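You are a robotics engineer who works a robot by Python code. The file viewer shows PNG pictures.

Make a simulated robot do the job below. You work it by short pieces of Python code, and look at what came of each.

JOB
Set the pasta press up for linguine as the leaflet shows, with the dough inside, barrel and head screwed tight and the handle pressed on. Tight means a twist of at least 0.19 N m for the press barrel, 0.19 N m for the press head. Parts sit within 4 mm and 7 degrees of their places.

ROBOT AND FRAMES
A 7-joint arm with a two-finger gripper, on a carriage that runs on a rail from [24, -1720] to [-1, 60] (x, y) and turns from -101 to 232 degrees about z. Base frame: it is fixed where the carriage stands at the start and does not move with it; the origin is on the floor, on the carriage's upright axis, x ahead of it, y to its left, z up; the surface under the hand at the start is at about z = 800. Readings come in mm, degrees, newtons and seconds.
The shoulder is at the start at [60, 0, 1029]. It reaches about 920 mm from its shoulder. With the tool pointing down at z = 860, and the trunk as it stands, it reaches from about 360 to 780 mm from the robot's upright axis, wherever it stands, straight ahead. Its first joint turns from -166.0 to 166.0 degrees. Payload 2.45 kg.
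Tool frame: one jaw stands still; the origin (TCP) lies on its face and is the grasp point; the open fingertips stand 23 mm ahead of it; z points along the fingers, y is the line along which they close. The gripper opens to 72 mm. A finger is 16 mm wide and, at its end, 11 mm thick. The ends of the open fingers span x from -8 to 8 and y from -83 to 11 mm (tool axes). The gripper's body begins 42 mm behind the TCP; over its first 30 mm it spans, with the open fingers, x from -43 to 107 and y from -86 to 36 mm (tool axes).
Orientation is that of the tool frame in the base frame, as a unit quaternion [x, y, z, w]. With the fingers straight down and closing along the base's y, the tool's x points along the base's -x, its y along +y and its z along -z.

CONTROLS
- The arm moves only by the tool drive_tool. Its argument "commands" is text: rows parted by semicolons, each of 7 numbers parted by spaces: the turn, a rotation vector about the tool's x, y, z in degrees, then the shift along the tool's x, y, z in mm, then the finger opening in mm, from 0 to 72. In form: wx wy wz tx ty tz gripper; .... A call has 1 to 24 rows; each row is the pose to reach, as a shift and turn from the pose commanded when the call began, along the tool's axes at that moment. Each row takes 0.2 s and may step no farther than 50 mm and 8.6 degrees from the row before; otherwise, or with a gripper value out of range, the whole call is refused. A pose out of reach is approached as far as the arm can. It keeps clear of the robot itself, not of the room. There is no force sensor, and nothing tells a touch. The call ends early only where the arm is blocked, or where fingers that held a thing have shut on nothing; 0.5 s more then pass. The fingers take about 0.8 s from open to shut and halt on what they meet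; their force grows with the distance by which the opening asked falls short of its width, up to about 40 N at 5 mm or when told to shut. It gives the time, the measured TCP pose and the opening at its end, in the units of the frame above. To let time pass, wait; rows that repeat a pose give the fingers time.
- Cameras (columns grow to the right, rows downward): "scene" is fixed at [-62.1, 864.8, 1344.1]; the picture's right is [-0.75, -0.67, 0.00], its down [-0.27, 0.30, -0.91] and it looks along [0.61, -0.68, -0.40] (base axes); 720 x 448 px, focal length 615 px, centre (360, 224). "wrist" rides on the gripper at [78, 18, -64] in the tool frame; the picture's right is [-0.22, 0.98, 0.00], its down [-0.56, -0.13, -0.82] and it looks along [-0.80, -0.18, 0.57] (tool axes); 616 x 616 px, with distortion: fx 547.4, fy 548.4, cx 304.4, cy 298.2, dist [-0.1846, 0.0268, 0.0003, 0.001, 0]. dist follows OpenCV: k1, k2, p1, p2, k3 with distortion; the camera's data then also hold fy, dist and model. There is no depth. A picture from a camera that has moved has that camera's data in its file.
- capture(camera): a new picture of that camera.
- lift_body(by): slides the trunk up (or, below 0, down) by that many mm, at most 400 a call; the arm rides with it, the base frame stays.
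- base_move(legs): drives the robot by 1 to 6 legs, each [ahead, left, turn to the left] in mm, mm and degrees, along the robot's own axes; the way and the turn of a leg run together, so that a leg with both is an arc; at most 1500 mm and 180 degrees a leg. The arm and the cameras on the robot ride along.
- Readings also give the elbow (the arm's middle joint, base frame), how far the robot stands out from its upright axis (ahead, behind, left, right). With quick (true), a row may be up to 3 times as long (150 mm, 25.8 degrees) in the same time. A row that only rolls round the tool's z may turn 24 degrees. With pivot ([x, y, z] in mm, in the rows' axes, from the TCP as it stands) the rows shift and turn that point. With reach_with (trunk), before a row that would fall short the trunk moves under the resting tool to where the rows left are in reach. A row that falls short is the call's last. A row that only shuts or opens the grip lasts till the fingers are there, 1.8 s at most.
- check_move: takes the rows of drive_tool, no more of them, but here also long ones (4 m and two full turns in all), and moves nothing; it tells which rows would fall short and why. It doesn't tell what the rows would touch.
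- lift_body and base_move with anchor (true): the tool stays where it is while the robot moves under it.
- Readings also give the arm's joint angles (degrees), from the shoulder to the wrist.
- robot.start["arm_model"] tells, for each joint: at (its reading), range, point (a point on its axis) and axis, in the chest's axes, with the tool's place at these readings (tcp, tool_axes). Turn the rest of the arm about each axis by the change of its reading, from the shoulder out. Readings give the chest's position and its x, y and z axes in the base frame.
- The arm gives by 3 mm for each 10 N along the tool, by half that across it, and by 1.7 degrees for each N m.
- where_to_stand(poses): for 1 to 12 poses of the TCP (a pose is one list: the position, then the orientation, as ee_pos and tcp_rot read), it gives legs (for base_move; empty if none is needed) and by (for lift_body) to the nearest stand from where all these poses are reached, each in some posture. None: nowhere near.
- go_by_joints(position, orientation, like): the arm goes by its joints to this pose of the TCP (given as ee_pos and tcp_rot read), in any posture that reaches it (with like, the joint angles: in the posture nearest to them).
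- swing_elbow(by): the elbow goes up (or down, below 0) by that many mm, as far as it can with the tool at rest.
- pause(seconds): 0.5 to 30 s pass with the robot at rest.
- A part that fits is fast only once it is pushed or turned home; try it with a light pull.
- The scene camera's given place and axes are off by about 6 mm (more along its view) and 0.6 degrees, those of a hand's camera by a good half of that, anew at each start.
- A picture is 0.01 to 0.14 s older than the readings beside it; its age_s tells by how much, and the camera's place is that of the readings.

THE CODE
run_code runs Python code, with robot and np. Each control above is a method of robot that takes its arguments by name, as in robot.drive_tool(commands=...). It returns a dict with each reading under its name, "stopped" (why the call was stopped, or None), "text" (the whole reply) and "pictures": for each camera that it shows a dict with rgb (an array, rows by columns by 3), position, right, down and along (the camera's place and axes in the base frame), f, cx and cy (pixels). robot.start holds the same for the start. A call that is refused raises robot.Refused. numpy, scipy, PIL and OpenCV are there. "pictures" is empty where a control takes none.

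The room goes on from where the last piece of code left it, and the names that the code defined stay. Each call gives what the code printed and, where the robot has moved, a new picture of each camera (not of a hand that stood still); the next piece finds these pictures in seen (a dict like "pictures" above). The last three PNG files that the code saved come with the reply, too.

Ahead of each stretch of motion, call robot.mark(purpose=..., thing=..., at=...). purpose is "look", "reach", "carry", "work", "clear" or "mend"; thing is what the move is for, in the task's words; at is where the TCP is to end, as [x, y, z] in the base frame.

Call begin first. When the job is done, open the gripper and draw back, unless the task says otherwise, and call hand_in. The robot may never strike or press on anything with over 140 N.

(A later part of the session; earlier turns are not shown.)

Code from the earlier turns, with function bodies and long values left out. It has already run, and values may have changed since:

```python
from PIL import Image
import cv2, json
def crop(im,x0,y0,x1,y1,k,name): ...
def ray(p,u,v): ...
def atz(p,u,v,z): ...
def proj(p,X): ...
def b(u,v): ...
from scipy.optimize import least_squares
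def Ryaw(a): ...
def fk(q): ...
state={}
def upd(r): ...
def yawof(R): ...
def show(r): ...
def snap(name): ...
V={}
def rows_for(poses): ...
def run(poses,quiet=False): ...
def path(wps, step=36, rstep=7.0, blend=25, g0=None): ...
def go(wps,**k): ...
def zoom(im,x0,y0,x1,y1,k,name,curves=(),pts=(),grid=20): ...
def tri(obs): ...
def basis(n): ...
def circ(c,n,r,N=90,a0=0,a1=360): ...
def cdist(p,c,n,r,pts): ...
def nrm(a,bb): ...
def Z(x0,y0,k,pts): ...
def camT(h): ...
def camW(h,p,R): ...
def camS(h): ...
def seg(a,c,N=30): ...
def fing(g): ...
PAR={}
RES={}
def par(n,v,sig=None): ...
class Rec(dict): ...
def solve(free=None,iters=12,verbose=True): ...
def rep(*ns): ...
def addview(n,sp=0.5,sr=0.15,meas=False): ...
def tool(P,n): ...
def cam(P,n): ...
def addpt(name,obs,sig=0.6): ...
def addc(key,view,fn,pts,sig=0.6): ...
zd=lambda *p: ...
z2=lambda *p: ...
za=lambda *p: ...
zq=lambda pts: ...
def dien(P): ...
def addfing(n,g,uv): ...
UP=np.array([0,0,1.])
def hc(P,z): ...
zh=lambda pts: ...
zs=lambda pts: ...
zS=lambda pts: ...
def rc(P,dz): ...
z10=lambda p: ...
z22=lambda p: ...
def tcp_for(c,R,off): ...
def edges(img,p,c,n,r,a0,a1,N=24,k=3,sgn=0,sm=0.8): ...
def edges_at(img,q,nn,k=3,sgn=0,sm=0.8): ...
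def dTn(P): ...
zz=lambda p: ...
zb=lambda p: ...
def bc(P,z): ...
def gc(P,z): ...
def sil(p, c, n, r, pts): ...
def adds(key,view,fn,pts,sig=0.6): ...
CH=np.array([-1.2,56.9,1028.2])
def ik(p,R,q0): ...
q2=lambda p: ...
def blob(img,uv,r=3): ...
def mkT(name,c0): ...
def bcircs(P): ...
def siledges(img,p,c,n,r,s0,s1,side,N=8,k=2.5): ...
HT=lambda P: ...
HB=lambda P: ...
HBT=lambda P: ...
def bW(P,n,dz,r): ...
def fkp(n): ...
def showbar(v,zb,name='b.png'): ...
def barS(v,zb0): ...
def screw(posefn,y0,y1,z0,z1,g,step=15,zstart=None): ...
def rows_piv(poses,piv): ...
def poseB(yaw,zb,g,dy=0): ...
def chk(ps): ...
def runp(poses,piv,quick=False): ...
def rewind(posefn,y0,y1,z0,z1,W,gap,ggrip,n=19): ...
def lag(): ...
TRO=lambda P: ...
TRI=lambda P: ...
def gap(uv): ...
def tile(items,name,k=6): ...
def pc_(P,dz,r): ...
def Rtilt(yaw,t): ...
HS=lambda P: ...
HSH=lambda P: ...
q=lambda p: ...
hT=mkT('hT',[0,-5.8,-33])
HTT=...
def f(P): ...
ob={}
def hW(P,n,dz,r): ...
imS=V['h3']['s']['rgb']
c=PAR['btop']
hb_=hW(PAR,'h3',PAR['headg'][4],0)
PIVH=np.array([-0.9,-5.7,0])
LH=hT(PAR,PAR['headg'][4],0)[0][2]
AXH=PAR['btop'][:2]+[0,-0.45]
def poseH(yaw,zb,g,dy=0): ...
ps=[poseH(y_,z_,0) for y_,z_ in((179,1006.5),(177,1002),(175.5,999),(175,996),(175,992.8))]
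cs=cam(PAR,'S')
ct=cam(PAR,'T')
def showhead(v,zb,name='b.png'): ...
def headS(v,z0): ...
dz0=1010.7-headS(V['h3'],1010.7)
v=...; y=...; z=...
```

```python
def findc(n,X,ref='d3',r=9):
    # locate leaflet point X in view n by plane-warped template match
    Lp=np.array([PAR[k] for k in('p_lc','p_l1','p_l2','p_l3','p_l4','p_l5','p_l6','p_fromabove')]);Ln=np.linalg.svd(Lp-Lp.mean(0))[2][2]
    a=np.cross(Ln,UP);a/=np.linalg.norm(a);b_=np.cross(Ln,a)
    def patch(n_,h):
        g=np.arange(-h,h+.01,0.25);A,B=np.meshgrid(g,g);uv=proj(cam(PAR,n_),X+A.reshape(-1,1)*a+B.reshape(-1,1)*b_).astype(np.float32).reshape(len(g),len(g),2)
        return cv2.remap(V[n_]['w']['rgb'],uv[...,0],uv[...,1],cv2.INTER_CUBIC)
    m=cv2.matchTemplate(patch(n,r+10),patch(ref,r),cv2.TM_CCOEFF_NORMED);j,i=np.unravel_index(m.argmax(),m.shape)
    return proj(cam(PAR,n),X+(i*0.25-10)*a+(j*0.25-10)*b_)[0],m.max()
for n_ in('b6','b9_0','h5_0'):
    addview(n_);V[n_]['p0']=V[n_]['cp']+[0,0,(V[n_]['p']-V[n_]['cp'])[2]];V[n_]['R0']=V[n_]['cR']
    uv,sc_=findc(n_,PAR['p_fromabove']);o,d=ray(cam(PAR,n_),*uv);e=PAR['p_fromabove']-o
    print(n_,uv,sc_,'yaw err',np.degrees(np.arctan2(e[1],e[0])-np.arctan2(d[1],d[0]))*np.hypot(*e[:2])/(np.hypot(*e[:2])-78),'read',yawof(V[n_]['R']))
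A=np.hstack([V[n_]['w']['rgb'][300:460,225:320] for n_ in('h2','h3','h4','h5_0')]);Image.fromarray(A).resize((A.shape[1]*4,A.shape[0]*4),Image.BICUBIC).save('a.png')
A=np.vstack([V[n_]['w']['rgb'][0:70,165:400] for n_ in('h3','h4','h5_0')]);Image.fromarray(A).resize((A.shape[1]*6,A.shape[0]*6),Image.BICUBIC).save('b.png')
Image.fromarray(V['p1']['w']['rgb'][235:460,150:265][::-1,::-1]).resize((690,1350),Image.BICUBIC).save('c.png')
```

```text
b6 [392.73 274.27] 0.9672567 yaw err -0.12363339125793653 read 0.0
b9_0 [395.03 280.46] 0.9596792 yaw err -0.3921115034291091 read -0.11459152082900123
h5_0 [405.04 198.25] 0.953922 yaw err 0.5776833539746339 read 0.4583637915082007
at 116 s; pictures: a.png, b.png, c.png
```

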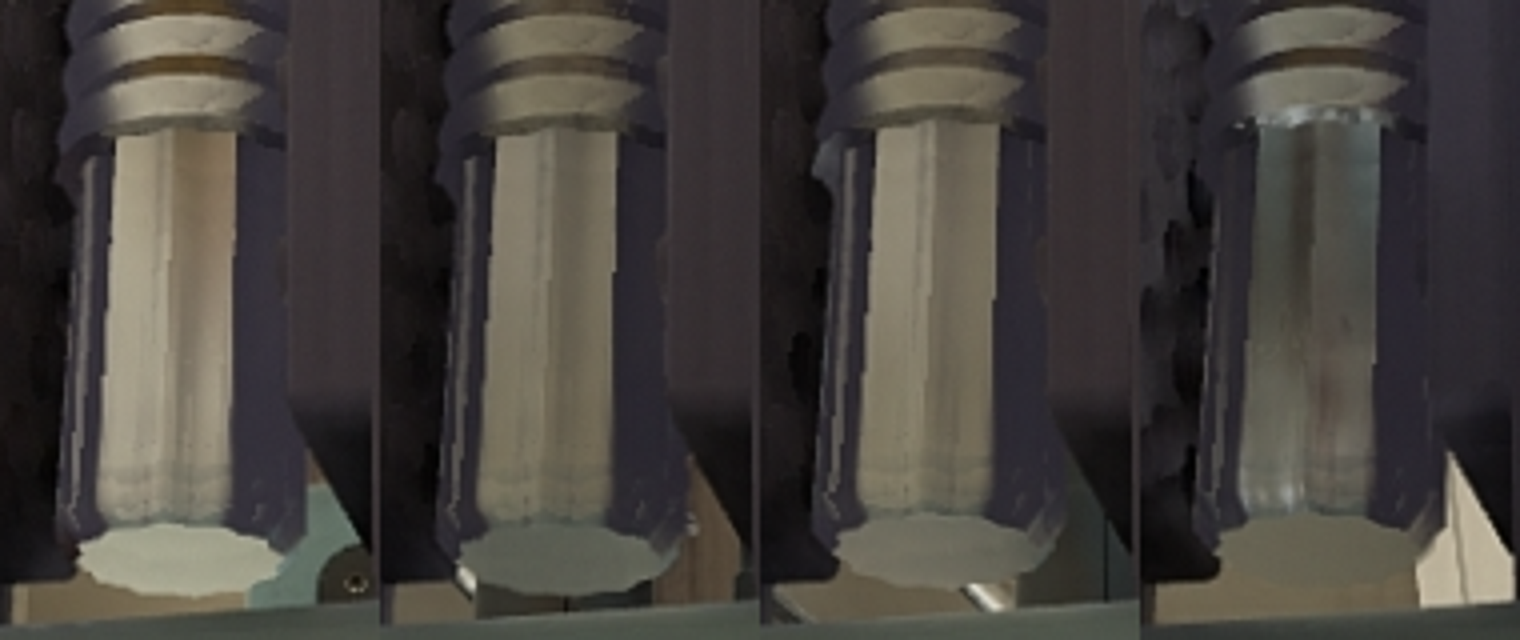

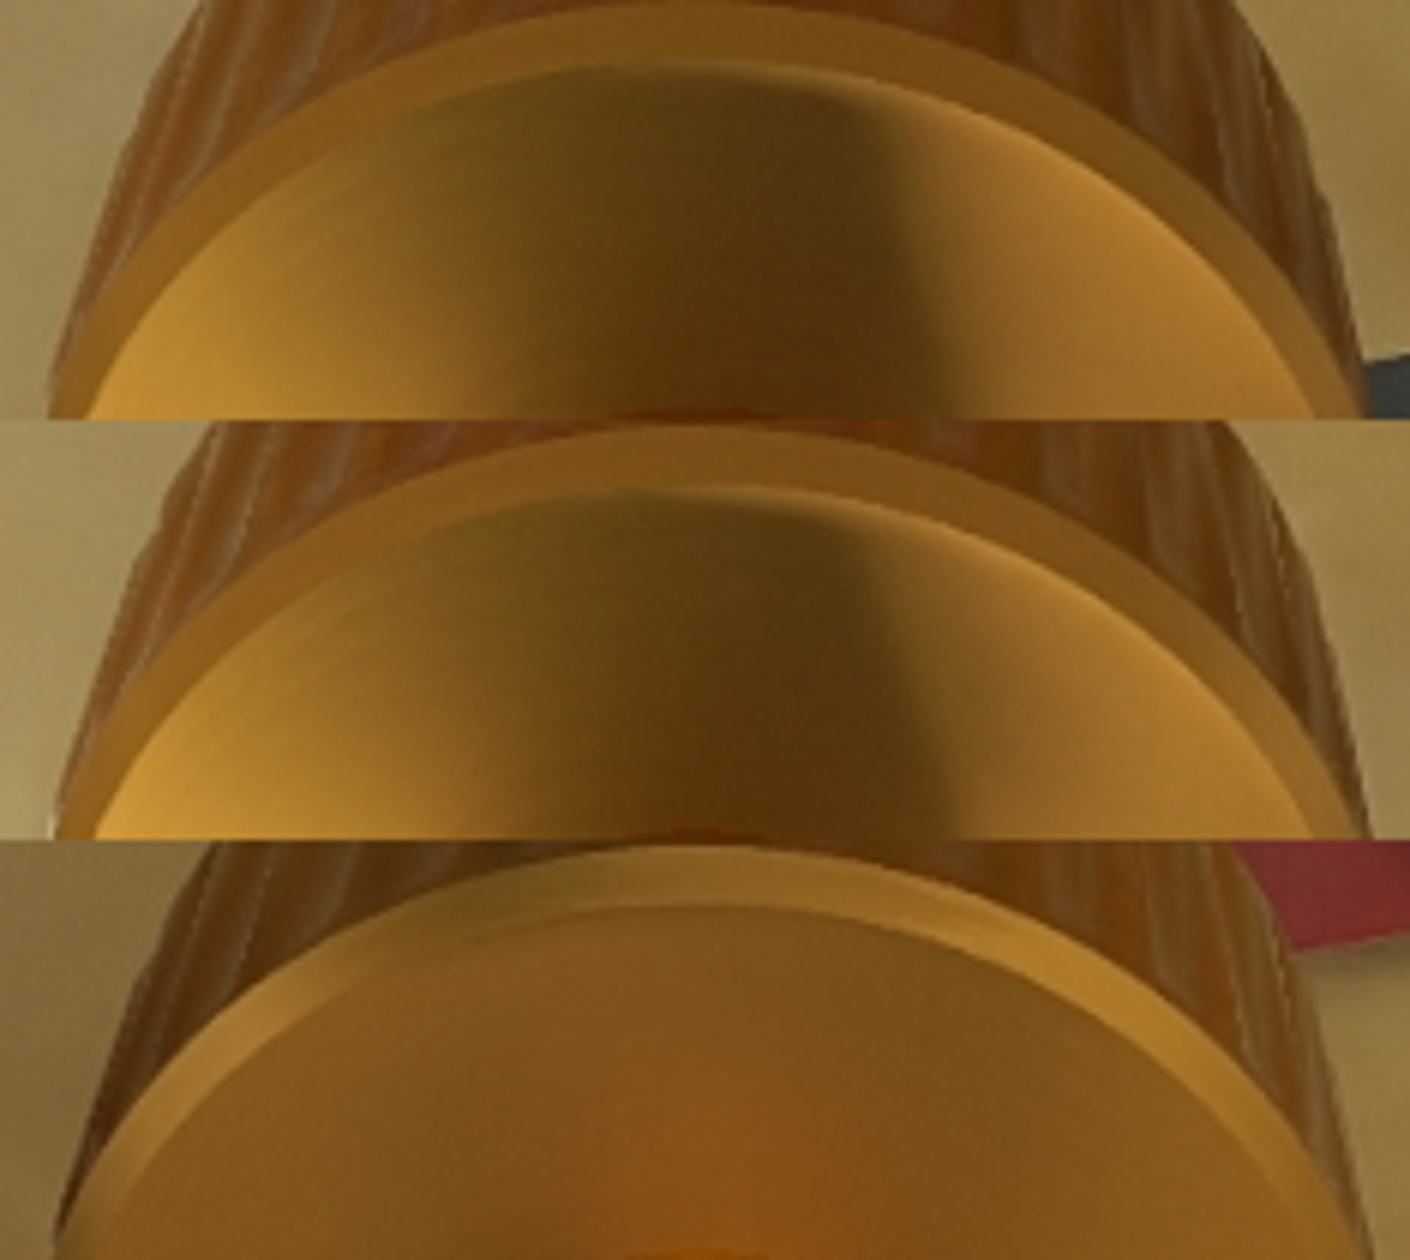

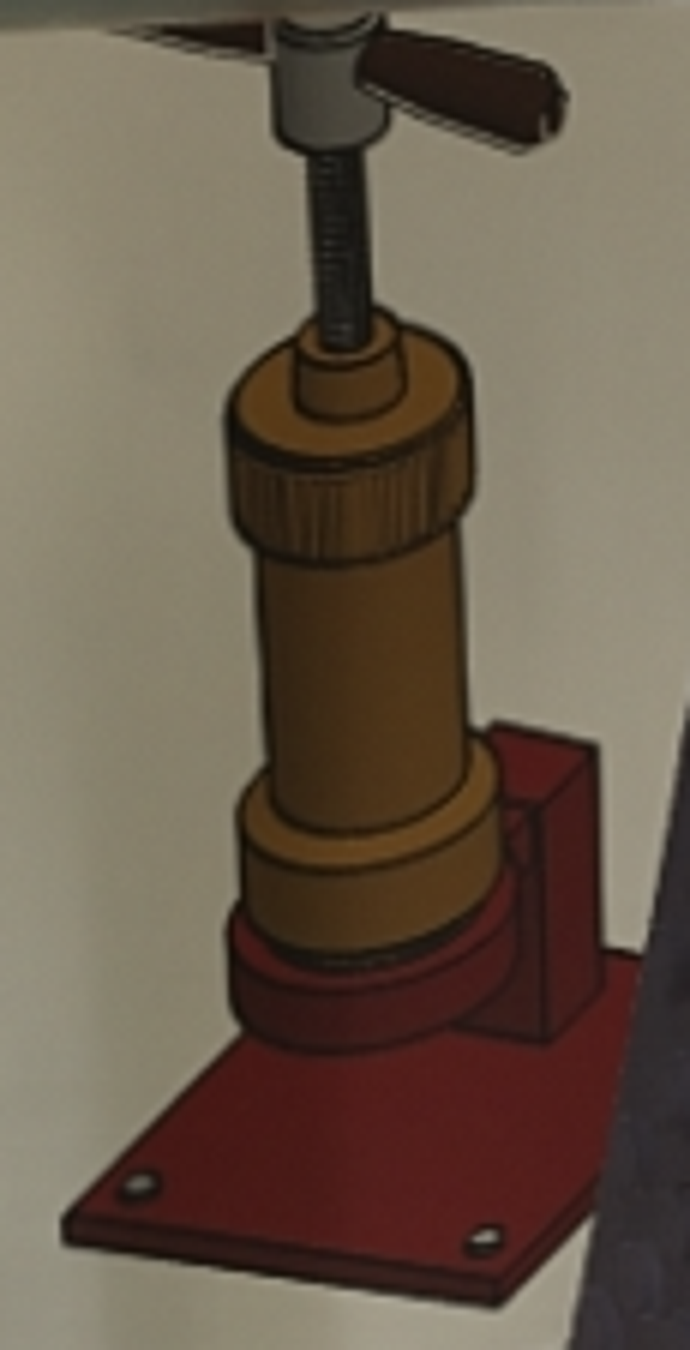

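```python
V['tmp']=dict(V['h5_0']);V['tmp']['w']=robot.capture(camera='wrist')['pictures']['wrist'];PAR['v_tmp']=np.zeros(6);print(findc('tmp',PAR['p_fromabove']))
def splines(ns,name='a.png'):
    A=np.hstack([V[n_]['w']['rgb'][300:460,225:320] for n_ in ns]);Image.fromarray(A).resize((A.shape[1]*4,A.shape[0]*4),Image.BICUBIC).save(name)
r=runp(screw(poseH,0,-180,991,989.6,0,step=8.5),PIVH);print('lag',lag())
v=snap('h5_-180');print(fk(v['q'])[0]+CH-v['cp'],headS(v,991)+dz0)
splines(['h4','h5_0','h5_-180']);showhead(v,990.3)
```

```text
(array([405.04, 198.25]), np.float32(0.95363855))
t 121.3 pos [447.0, 90.0, 1068.7] yaw -179.89 grip 11.2 stopped None q [-1.3, 10.1, 3.9, 118.3, -17.0, 60.1, 169.6]
   err vs cmd [ 2.05 -0.02  2.38] [ 0.   -0.23  0.11] chest [-1.1, 58.8, 1029.0]
lag (np.float64(0.11), np.float64(-0.07))
[-0.13 -0.99  2.  ] 990.3900000000001
at 121 s; pictures: scene, wrist, a.png, b.png
```

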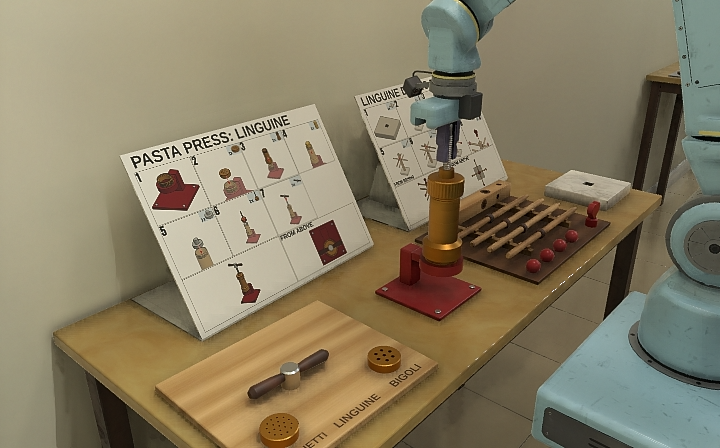

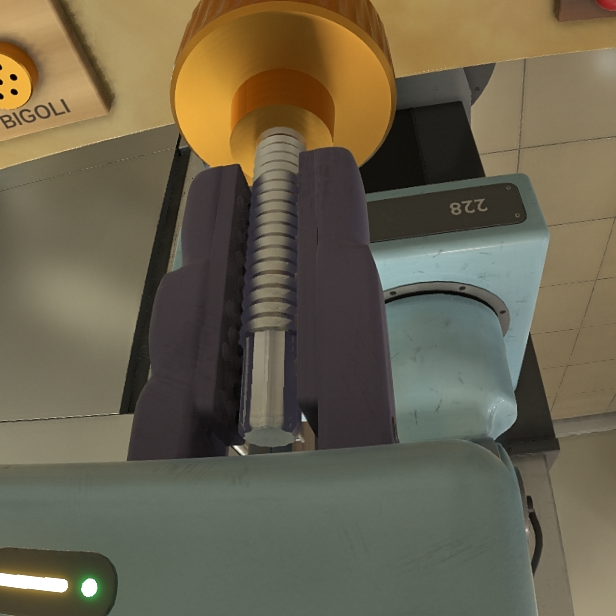

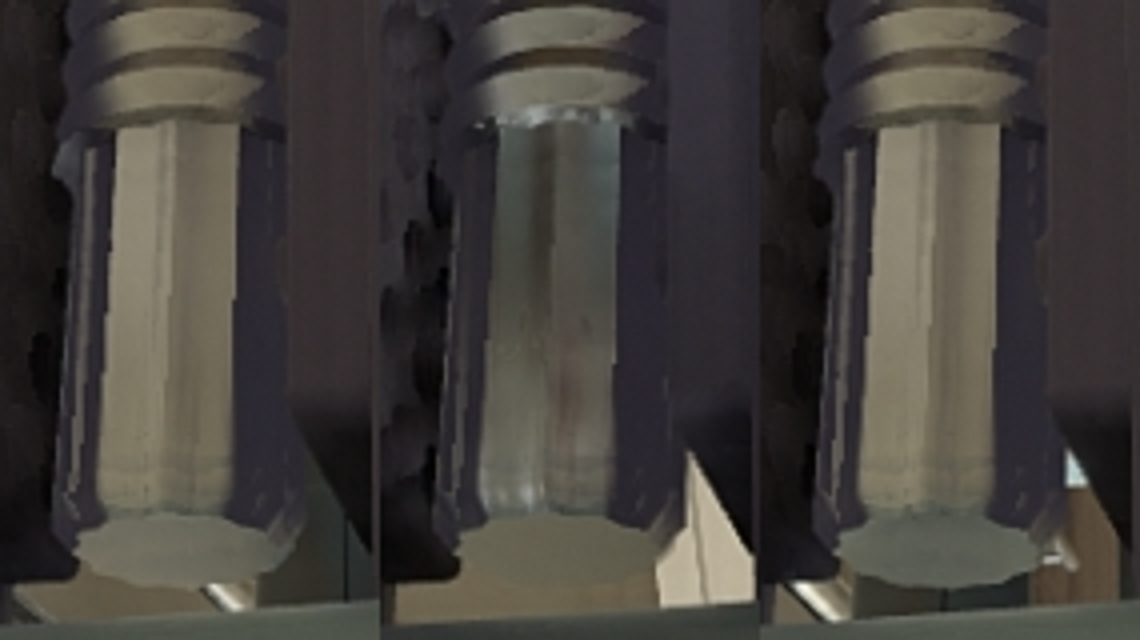

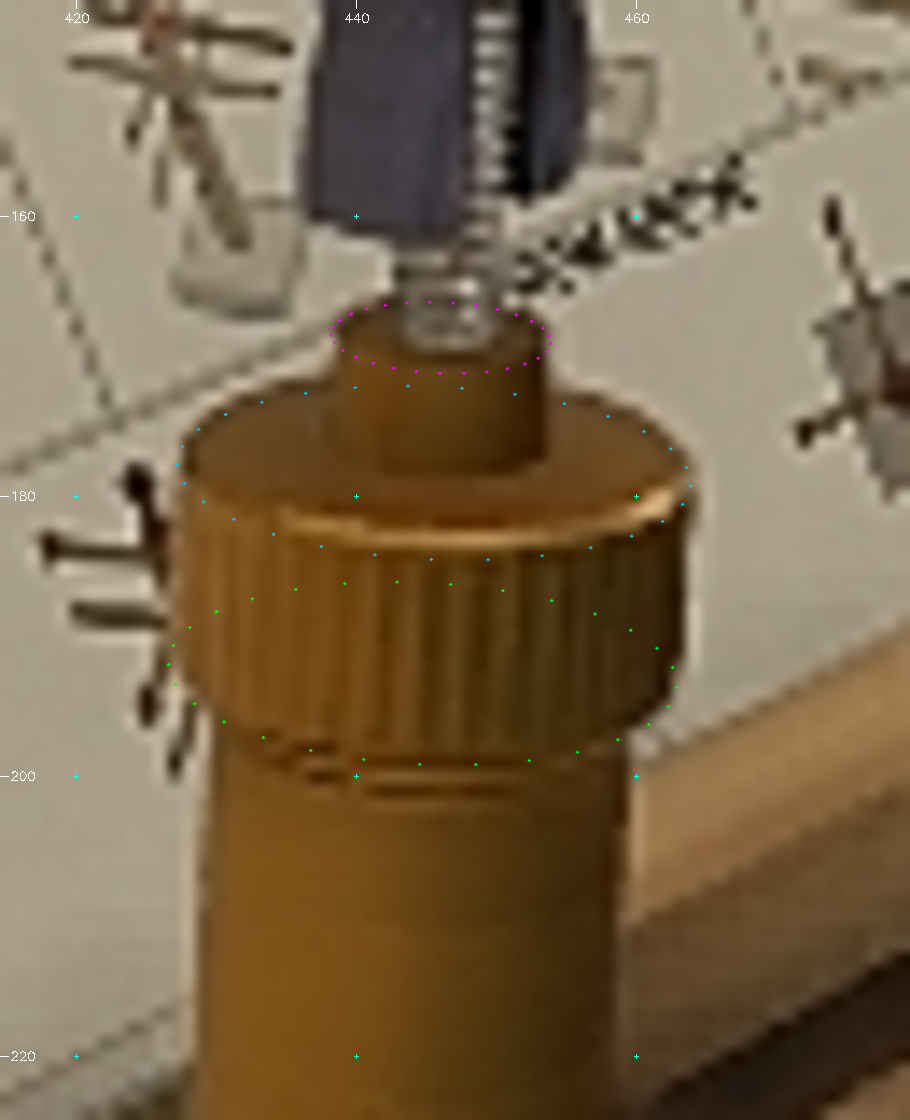

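```python
ps=rewind(poseH,-180,175,990.8,991,12,8,0);print(chk(ps))
robot.mark(purpose='work',thing='press head',at=list(poseH(-178,988,0)[0]))
r=runp(ps,PIVH,quick=True);print('lag',lag());snap('h6');ns=['h6']
y=175;z=990.8
for dy in(175,178):
    if r['stopped']: break
    r=runp(screw(poseH,y,y-dy,z,z-dy/130,0,step=8.5),PIVH);y-=dy;z-=dy/130;print('lag',lag())
    v=snap('h6_%d'%y);ns.append('h6_%d'%y);print(y,z,fk(v['q'])[0]+CH-v['cp'],headS(v,z)+dz0)
    if np.mean(lag())>0.9: break
splines(ns);showhead(v,z)
```

```text
every row is in reach
t 125.9 pos [445.5, 90.4, 1069.3] yaw 175.30 grip 11.7 stopped None q [50.2, 20.9, 67.9, 118.4, -41.4, 65.3, -163.1]
   err vs cmd [1.05 0.44 1.58] [-0.12 -0.11  0.3 ] chest [-0.8, 58.5, 1027.5]
lag (np.float64(0.3), np.float64(0.45))
t 130.8 pos [442.3, 101.2, 1066.4] yaw 0.00 grip 11.4 stopped None q [20.5, 11.7, 31.0, 118.5, -23.9, 60.6, -1.6]
   err vs cmd [-0.85 -0.22  0.23] [0.11 0.23 0.  ] chest [-1.0, 58.2, 1027.6]
lag (np.float64(0.0), np.float64(0.01))
0 989.4538461538461 [-0.66 -0.38  0.05] 988.95
t 135.6 pos [445.0, 90.5, 1064.5] yaw -178.17 grip 11.4 stopped None q [-1.4, 10.5, 3.9, 118.5, -16.8, 59.5, 168.0]
   err vs cmd [-0.15  0.45 -0.3 ] [-0.11 -0.12 -0.17] chest [-0.8, 58.5, 1027.6]
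lag (np.float64(-0.17), np.float64(-0.19))
-178 988.0846153846154 [ 0.22 -0.25 -0.15] 987.3000000000001
at 136 s; pictures: scene, wrist, a.png, b.png
```

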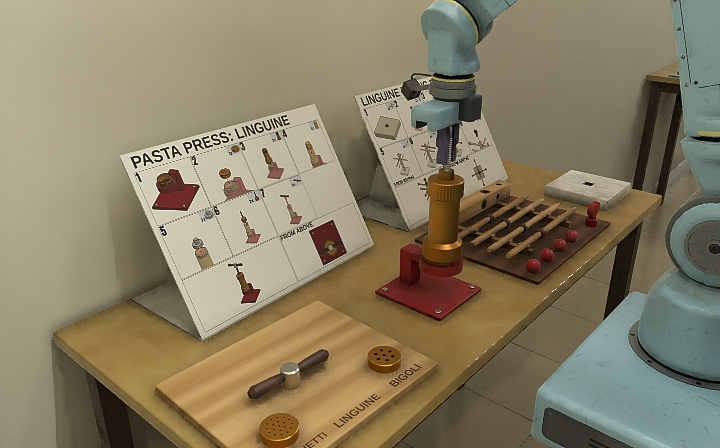

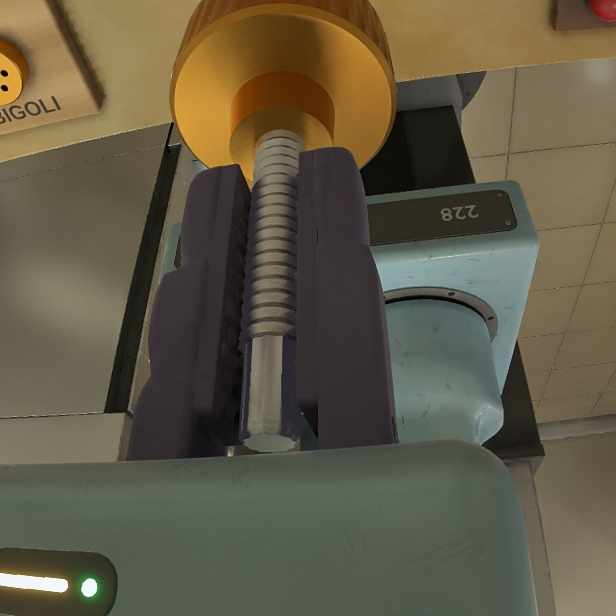

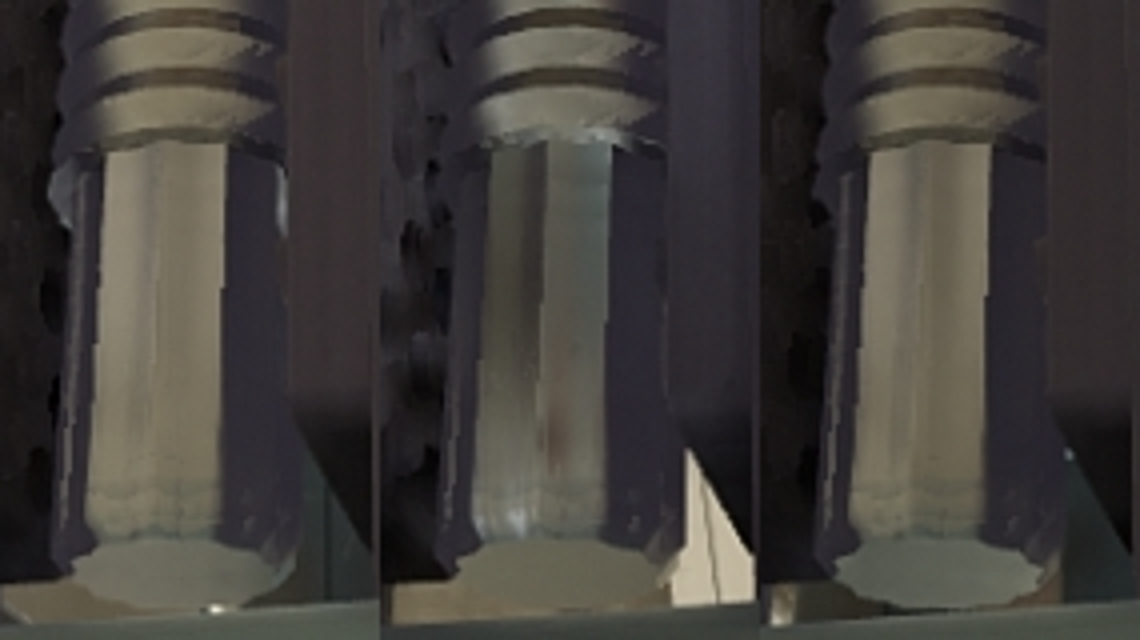

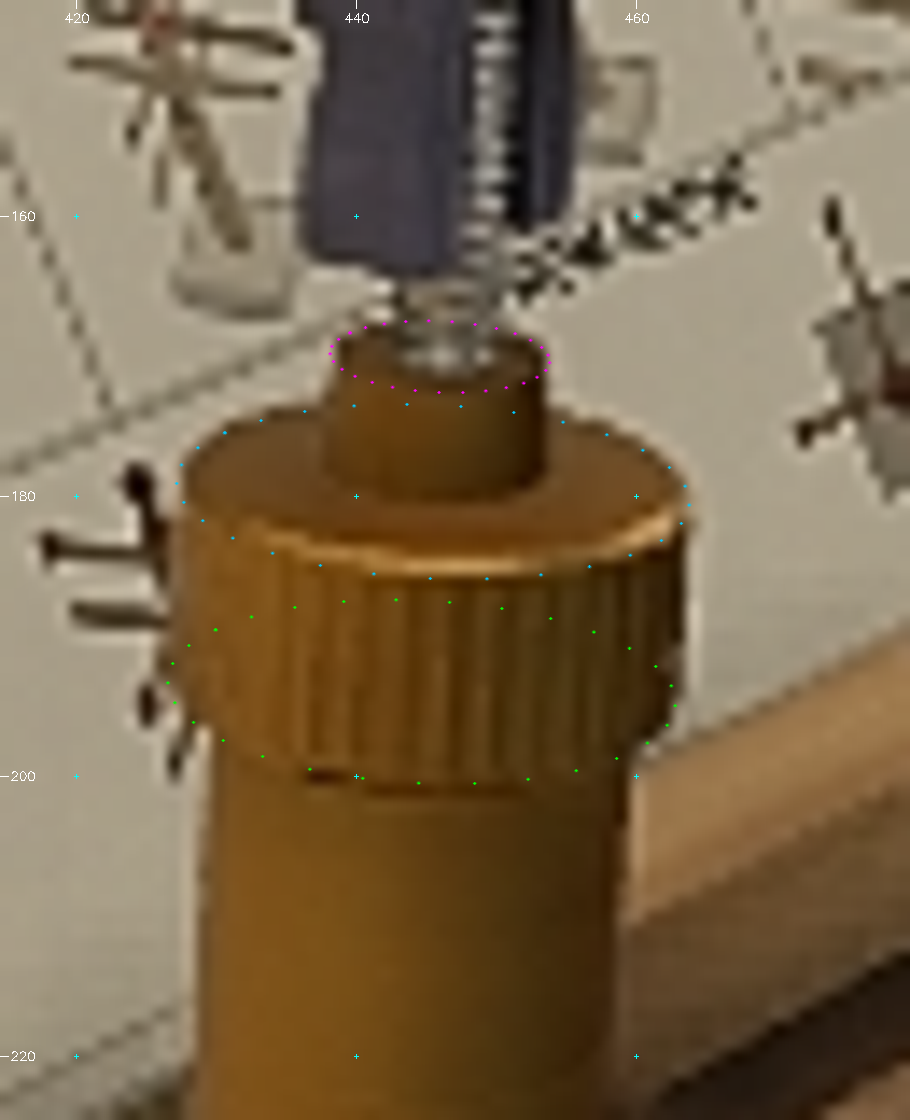

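```python
ps=rewind(poseH,-178,175,988.1,988.5,12,8,0);print(chk(ps))
robot.mark(purpose='work',thing='press head',at=list(poseH(-178,985.5,0)[0]))
r=runp(ps,PIVH,quick=True);print('lag',lag());snap('h7');ns=['h7']
y=175;z=988.4
for dy in(175,178):
    if r['stopped']: break
    r=runp(screw(poseH,y,y-dy,z,z-dy/120,0,step=8.5),PIVH);y-=dy;z-=dy/120;print('lag',lag())
    v=snap('h7_%d'%y);ns.append('h7_%d'%y);print(y,z,fk(v['q'])[0]+CH-v['cp'],headS(v,z)+dz0)
    if np.mean(lag())>0.7: break
splines(ns);showhead(v,z)
```

```text
every row is in reach
t 140.5 pos [445.6, 89.4, 1065.5] yaw 175.41 grip 11.6 stopped None q [49.8, 20.9, 67.4, 118.7, -41.3, 64.7, -162.8]
   err vs cmd [ 1.15 -0.56  0.28] [-0.01 -0.23  0.41] chest [-1.5, 58.1, 1029.4]
lag (np.float64(0.41), np.float64(0.43))
t 145.4 pos [441.6, 101.2, 1065.0] yaw 0.00 grip 11.3 stopped None q [21.8, 12.1, 32.6, 118.7, -24.4, 60.3, -0.8]
   err vs cmd [-1.55 -0.22  1.34] [0.   0.11 0.  ] chest [-1.2, 57.9, 1028.6]
lag (np.float64(0.0), np.float64(-0.04))
0 986.9416666666666 [-0.79 -0.22  0.25] 985.94
t 150.2 pos [444.8, 90.7, 1062.8] yaw -177.94 grip 11.3 stopped None q [0.1, 10.6, 5.6, 118.8, -17.1, 59.0, 168.4]
   err vs cmd [-0.35  0.65  0.62] [ 0.   -0.23  0.06] chest [-0.9, 58.0, 1028.8]
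lag (np.float64(0.06), np.float64(0.03))
-178 985.4583333333333 [-0.24 -0.4   0.51] 984.62
at 150 s; pictures: scene, wrist, a.png, b.png
```

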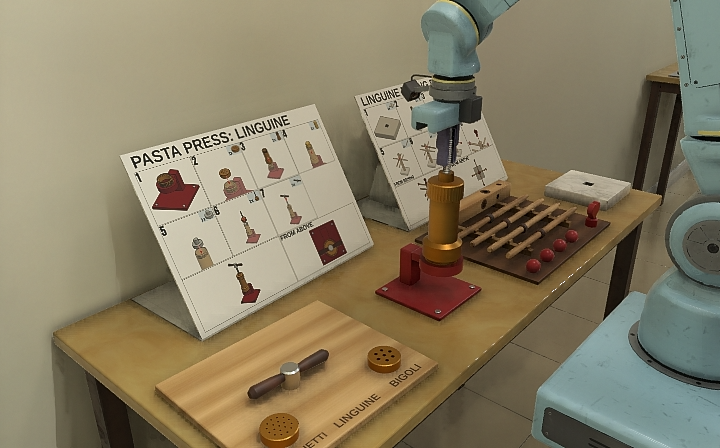

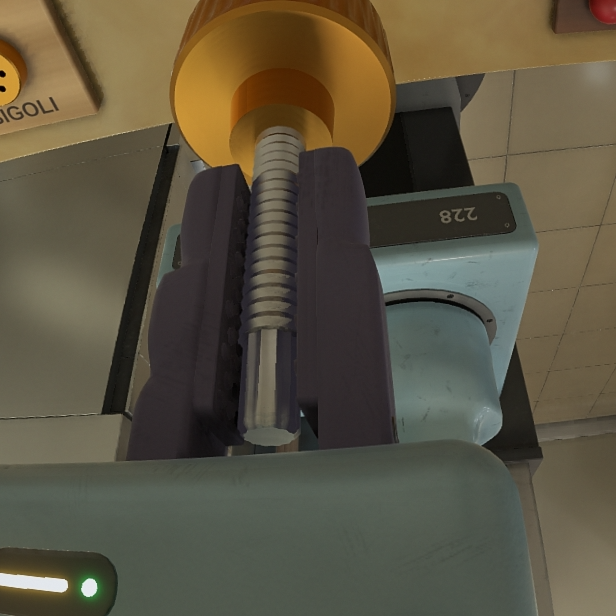

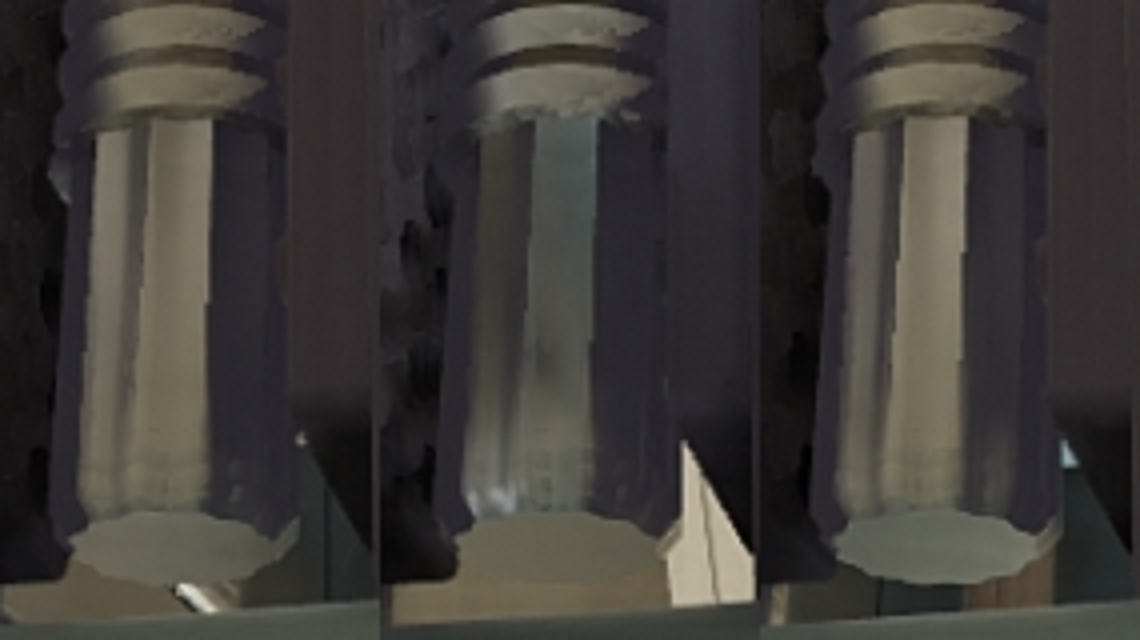

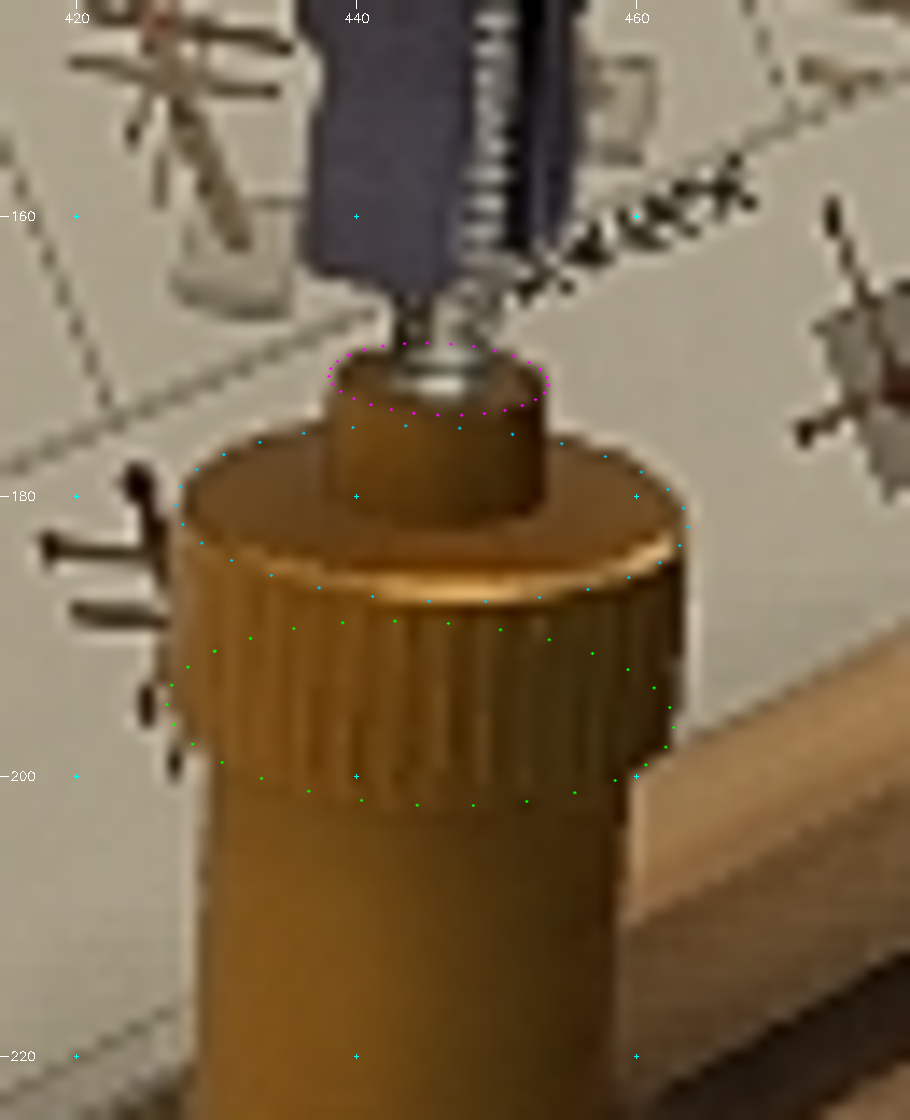

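```python
ps=rewind(poseH,-178,175,985.4,985.2,12,8,0);print(chk(ps))
robot.mark(purpose='work',thing='press head',at=list(poseH(90,984.5,0)[0]))
r=runp(ps,PIVH,quick=True);print('lag',lag());snap('h8');ns=['h8']
y=175;z=985.1
for dy in(50,):
    if r['stopped']: break
    r=runp(screw(poseH,y,y-dy,z,z-dy/120,0,step=8.5),PIVH);y-=dy;z-=dy/120;print('lag',lag())
    v=snap('h8_%d'%y);ns.append('h8_%d'%y);print(y,z,fk(v['q'])[0]+CH-v['cp'],headS(v,z)+dz0)
splines(ns);showhead(v,z)
def knurl(ns,name='c.png'):
    A=np.vstack([V[n_]['w']['rgb'][0:130,165:400] for n_ in ns]);Image.fromarray(A).resize((A.shape[1]*5,A.shape[0]*5),Image.BICUBIC).save(name)
knurl(ns)
```

```text
every row is in reach
t 155.1 pos [443.3, 90.5, 1062.2] yaw 175.07 grip 11.6 stopped None q [49.9, 21.5, 67.7, 119.1, -41.9, 64.3, -161.6]
   err vs cmd [-1.15  0.54  0.28] [ 0.11 -0.    0.07] chest [-1.8, 58.2, 1028.2]
lag (np.float64(0.07), np.float64(0.09))
t 156.9 pos [440.1, 91.7, 1061.6] yaw 125.23 grip 11.3 stopped None q [42.0, 16.2, 55.8, 119.8, -33.4, 61.0, -118.3]
   err vs cmd [ 0.2  -0.01  0.2 ] [ 0.1  -0.05  0.23] chest [-2.2, 57.8, 1028.2]
lag (np.float64(0.23), np.float64(0.2))
125 984.6833333333334 [-0.13 -0.82 -0.91] 984.5100000000001
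at 157 s; pictures: scene, wrist, a.png, b.png, c.png
```

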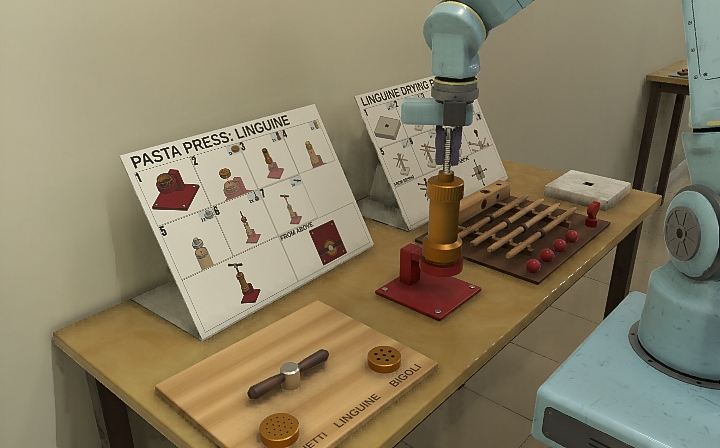

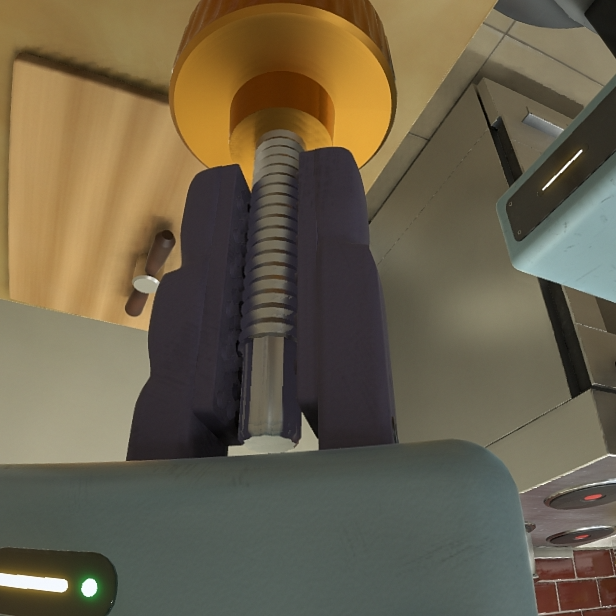

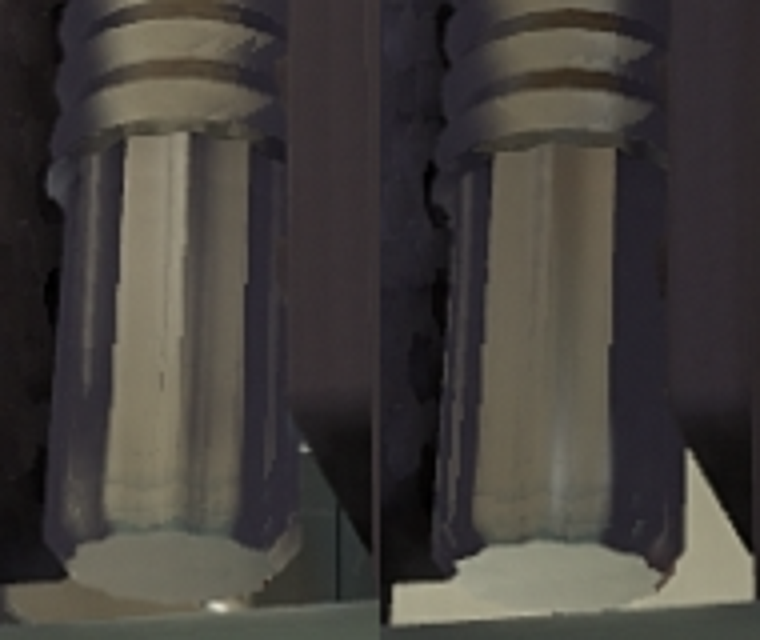

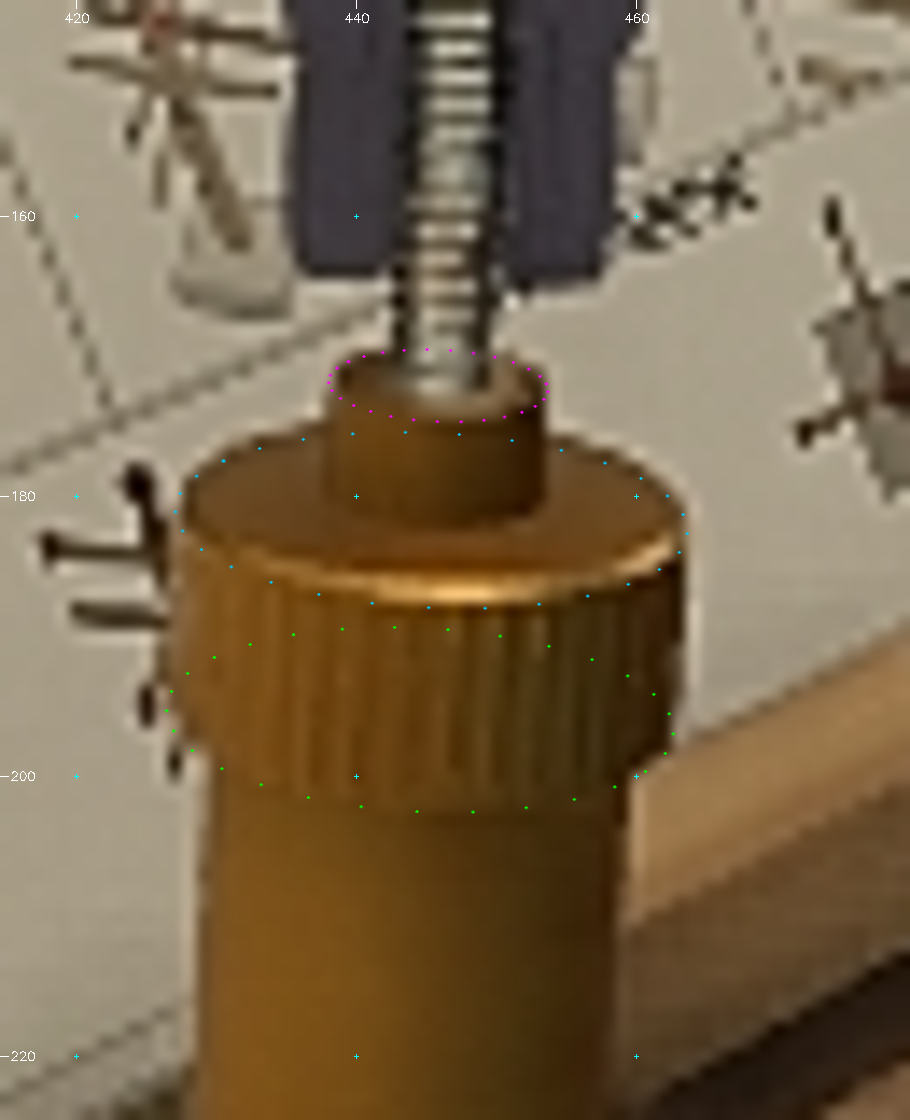

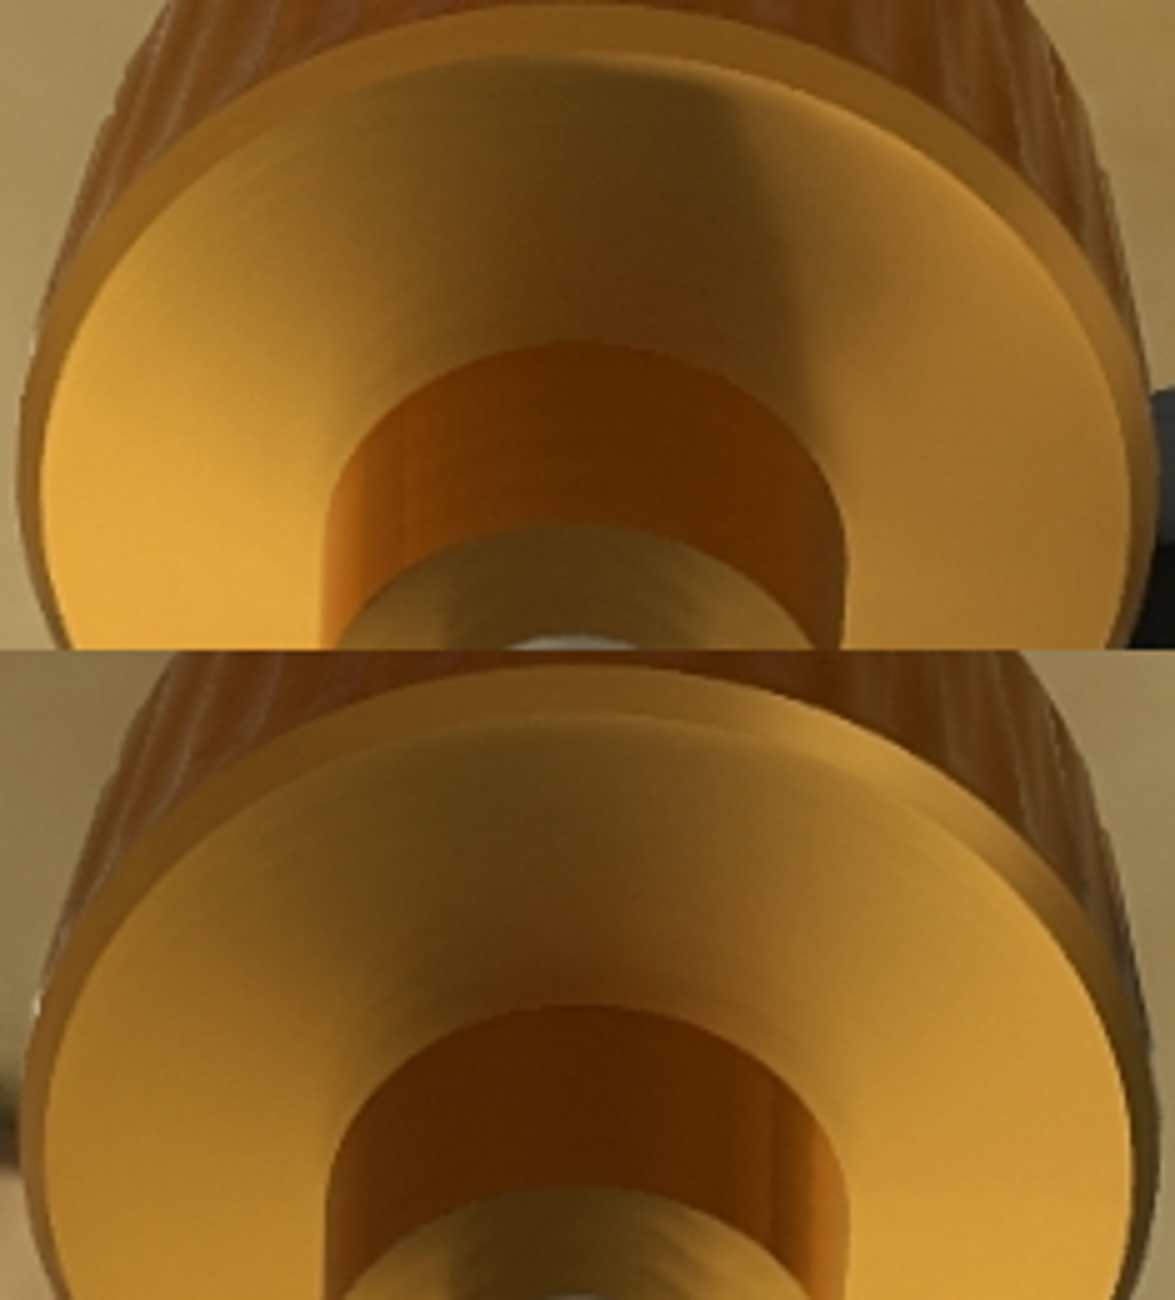

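```python
ZH=985.0;STOP=np.r_[AXH,ZH+PAR['headg'][4]]
def poseC(yaw,th,xs,ys,zs,g):
    R=Rtilt(yaw,th);return (tcp_for(STOP,R,[xs,ys,zs]),R,g)
print(Rtilt(125,40).inv().apply(UP))
xs,zs=96*np.sin(np.radians(40)),12-96*np.cos(np.radians(40))
keys=np.array([[0,-0.9,-7,-32.5,22],[1,0,-13,-32,40],[6,5,-22,-31,58],[13,12,-30,-30,72],[20,20,-34,-29,72],[27,29,-35,-29.5,72],[34,38,-35,-33,72],[38.5,46,-35,-42,72],[40,54,-35,-52,72],[40,59.5,-35,-59,71],[40,xs,-33,zs,67],[40,xs,-30,zs,60.5],[40,xs,-28.5,zs,53.5]])
ps=[poseC(125,*k) for k in keys]
for (p,R,g),k in zip(ps,keys):
    A=R.inv().apply(STOP-np.outer(np.linspace(0,69,70),UP)-p)
    dpalm=np.hypot(np.maximum(np.abs(A[:,0])-24,0),np.maximum(A[:,2]+42,0)).min()-6
    tip=(p+R.apply([[8,0,23],[-8,0,23]]))[:,2].min()-ZH
    print(k,'palm gap %.1f'%dpalm,'tip above cap bottom %.1f'%tip,p)
tw=[poseC(125-a,40,xs,-28.5,zs,53.5) for a in(3,8,13,18,22,25,32,40,48)]
print(chk(ps+tw));print(ik(ps[-1][0],ps[-1][1],np.array(state['r']['joint angles'])),ik(tw[-1][0],tw[-1][1],np.array(state['r']['joint angles'])))
```

```text
[ 0.64  0.   -0.77]
[  0.   -0.9  -7.  -32.5  22. ] palm gap 3.5 tip above cap bottom 53.8 [ 438.84   90.97 1061.75]
[  1.   0. -13. -32.  40.] palm gap 4.0 tip above cap bottom 54.1 [ 433.73   87.81 1062.26]
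[  6.   5. -22. -31.  58.] palm gap 5.0 tip above cap bottom 54.2 [ 425.04   84.52 1062.9 ]
[ 13.  12. -30. -30.  72.] palm gap 6.0 tip above cap bottom 53.1 [ 416.64   82.56 1062.32]
[ 20.  20. -34. -29.  72.] palm gap 7.0 tip above cap bottom 50.8 [ 411.11   83.49 1060.16]
[ 27.   29.  -35.  -29.5  72. ] palm gap 7.5 tip above cap bottom 45.7 [ 408.25   85.84 1054.8 ]
[ 34.  38. -35. -33.  72.] palm gap 10.6 tip above cap bottom 37.1 [ 407.9    86.33 1045.64]
[ 38.5  46.  -35.  -42.   72. ] palm gap 11.2 tip above cap bottom 24.8 [ 409.73   83.72 1032.75]
[ 40.  54. -35. -52.  72.] palm gap 10.6 tip above cap bottom 11.9 [ 410.83   82.15 1019.71]
[ 40.   59.5 -35.  -59.   71. ] palm gap 10.3 tip above cap bottom 3.0 [ 410.99   81.92 1010.81]
[ 40.    61.71 -33.   -61.54  67.  ] palm gap 10.3 tip above cap bottom -0.3 [ 412.6    83.11 1007.44]
[ 40.    61.71 -30.   -61.54  60.5 ] palm gap 10.3 tip above cap bottom -0.3 [ 415.06   84.83 1007.44]
[ 40.    61.71 -28.5  -61.54  53.5 ] palm gap 10.3 tip above cap bottom -0.3 [ 416.28   85.69 1007.44]
every row is in reach
(array([ 20.29,  19.24,  50.76, 138.76, -93.43,  67.31, -55.08]), np.float64(0.0035818379019258995)) (array([  4.59,  27.47,  35.63, 120.16, -70.98,  91.34, -45.95]), np.float64(0.002104831133773486))
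at 157 s; pictures: scene, wrist
```

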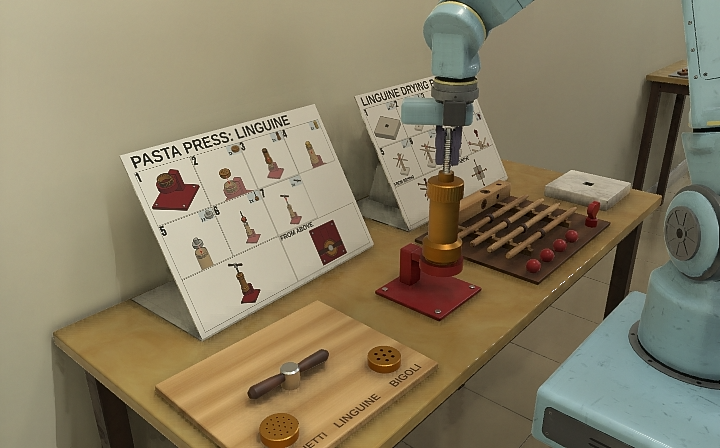

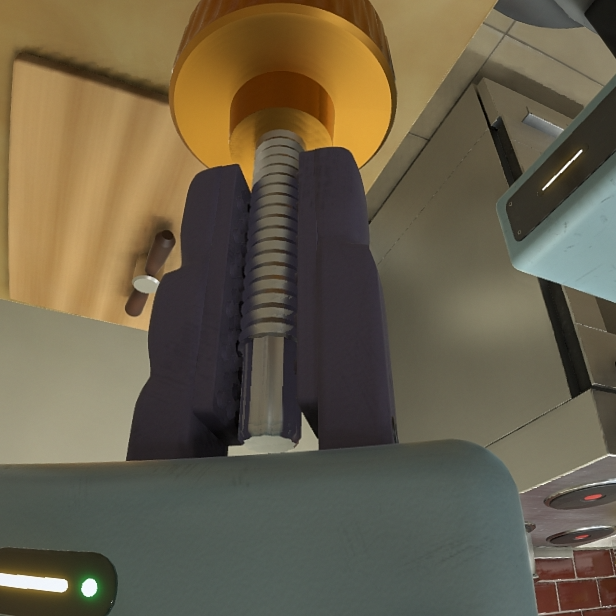

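```python
keys=np.array([[2,1,-12,-30.5,46],[7,6,-20,-28,62],[13.5,12,-28,-26.5,72],[20,20,-33,-26,72],[26.5,29,-35,-27,72],[33,38,-35,-32,72],[38,46.5,-35,-41,72],[40,54.5,-35,-52,72],[40,59.5,-35,-59,71],[40,xs,-33,zs,67],[40,xs,-30,zs,60.5],[40,xs,-28.5,zs,53.5]])
ps=[(state['cp'].copy(),state['cR'],28)]+[poseC(125,*k) for k in keys]
print(chk(ps))
robot.mark(purpose='reach',thing='press head',at=list(ps[-1][0]))
r=run(ps);print('lag',lag());v=snap('h9')
zoom(v['s']['rgb'],370,90,510,230,8,'b.png')
```

```text
every row is in reach
t 160.0 pos [416.2, 84.5, 1008.2] yaw 124.69 grip 56.9 stopped None q [17.8, 18.4, 47.5, 138.9, -92.7, 65.7, -54.5]
   err vs cmd [-0.08 -1.19  0.76] [ 0.01 -0.15 -0.27] chest [-1.8, 57.7, 1028.1]
lag (np.float64(-0.27), np.float64(-0.27))
at 160 s; pictures: scene, wrist, b.png
```

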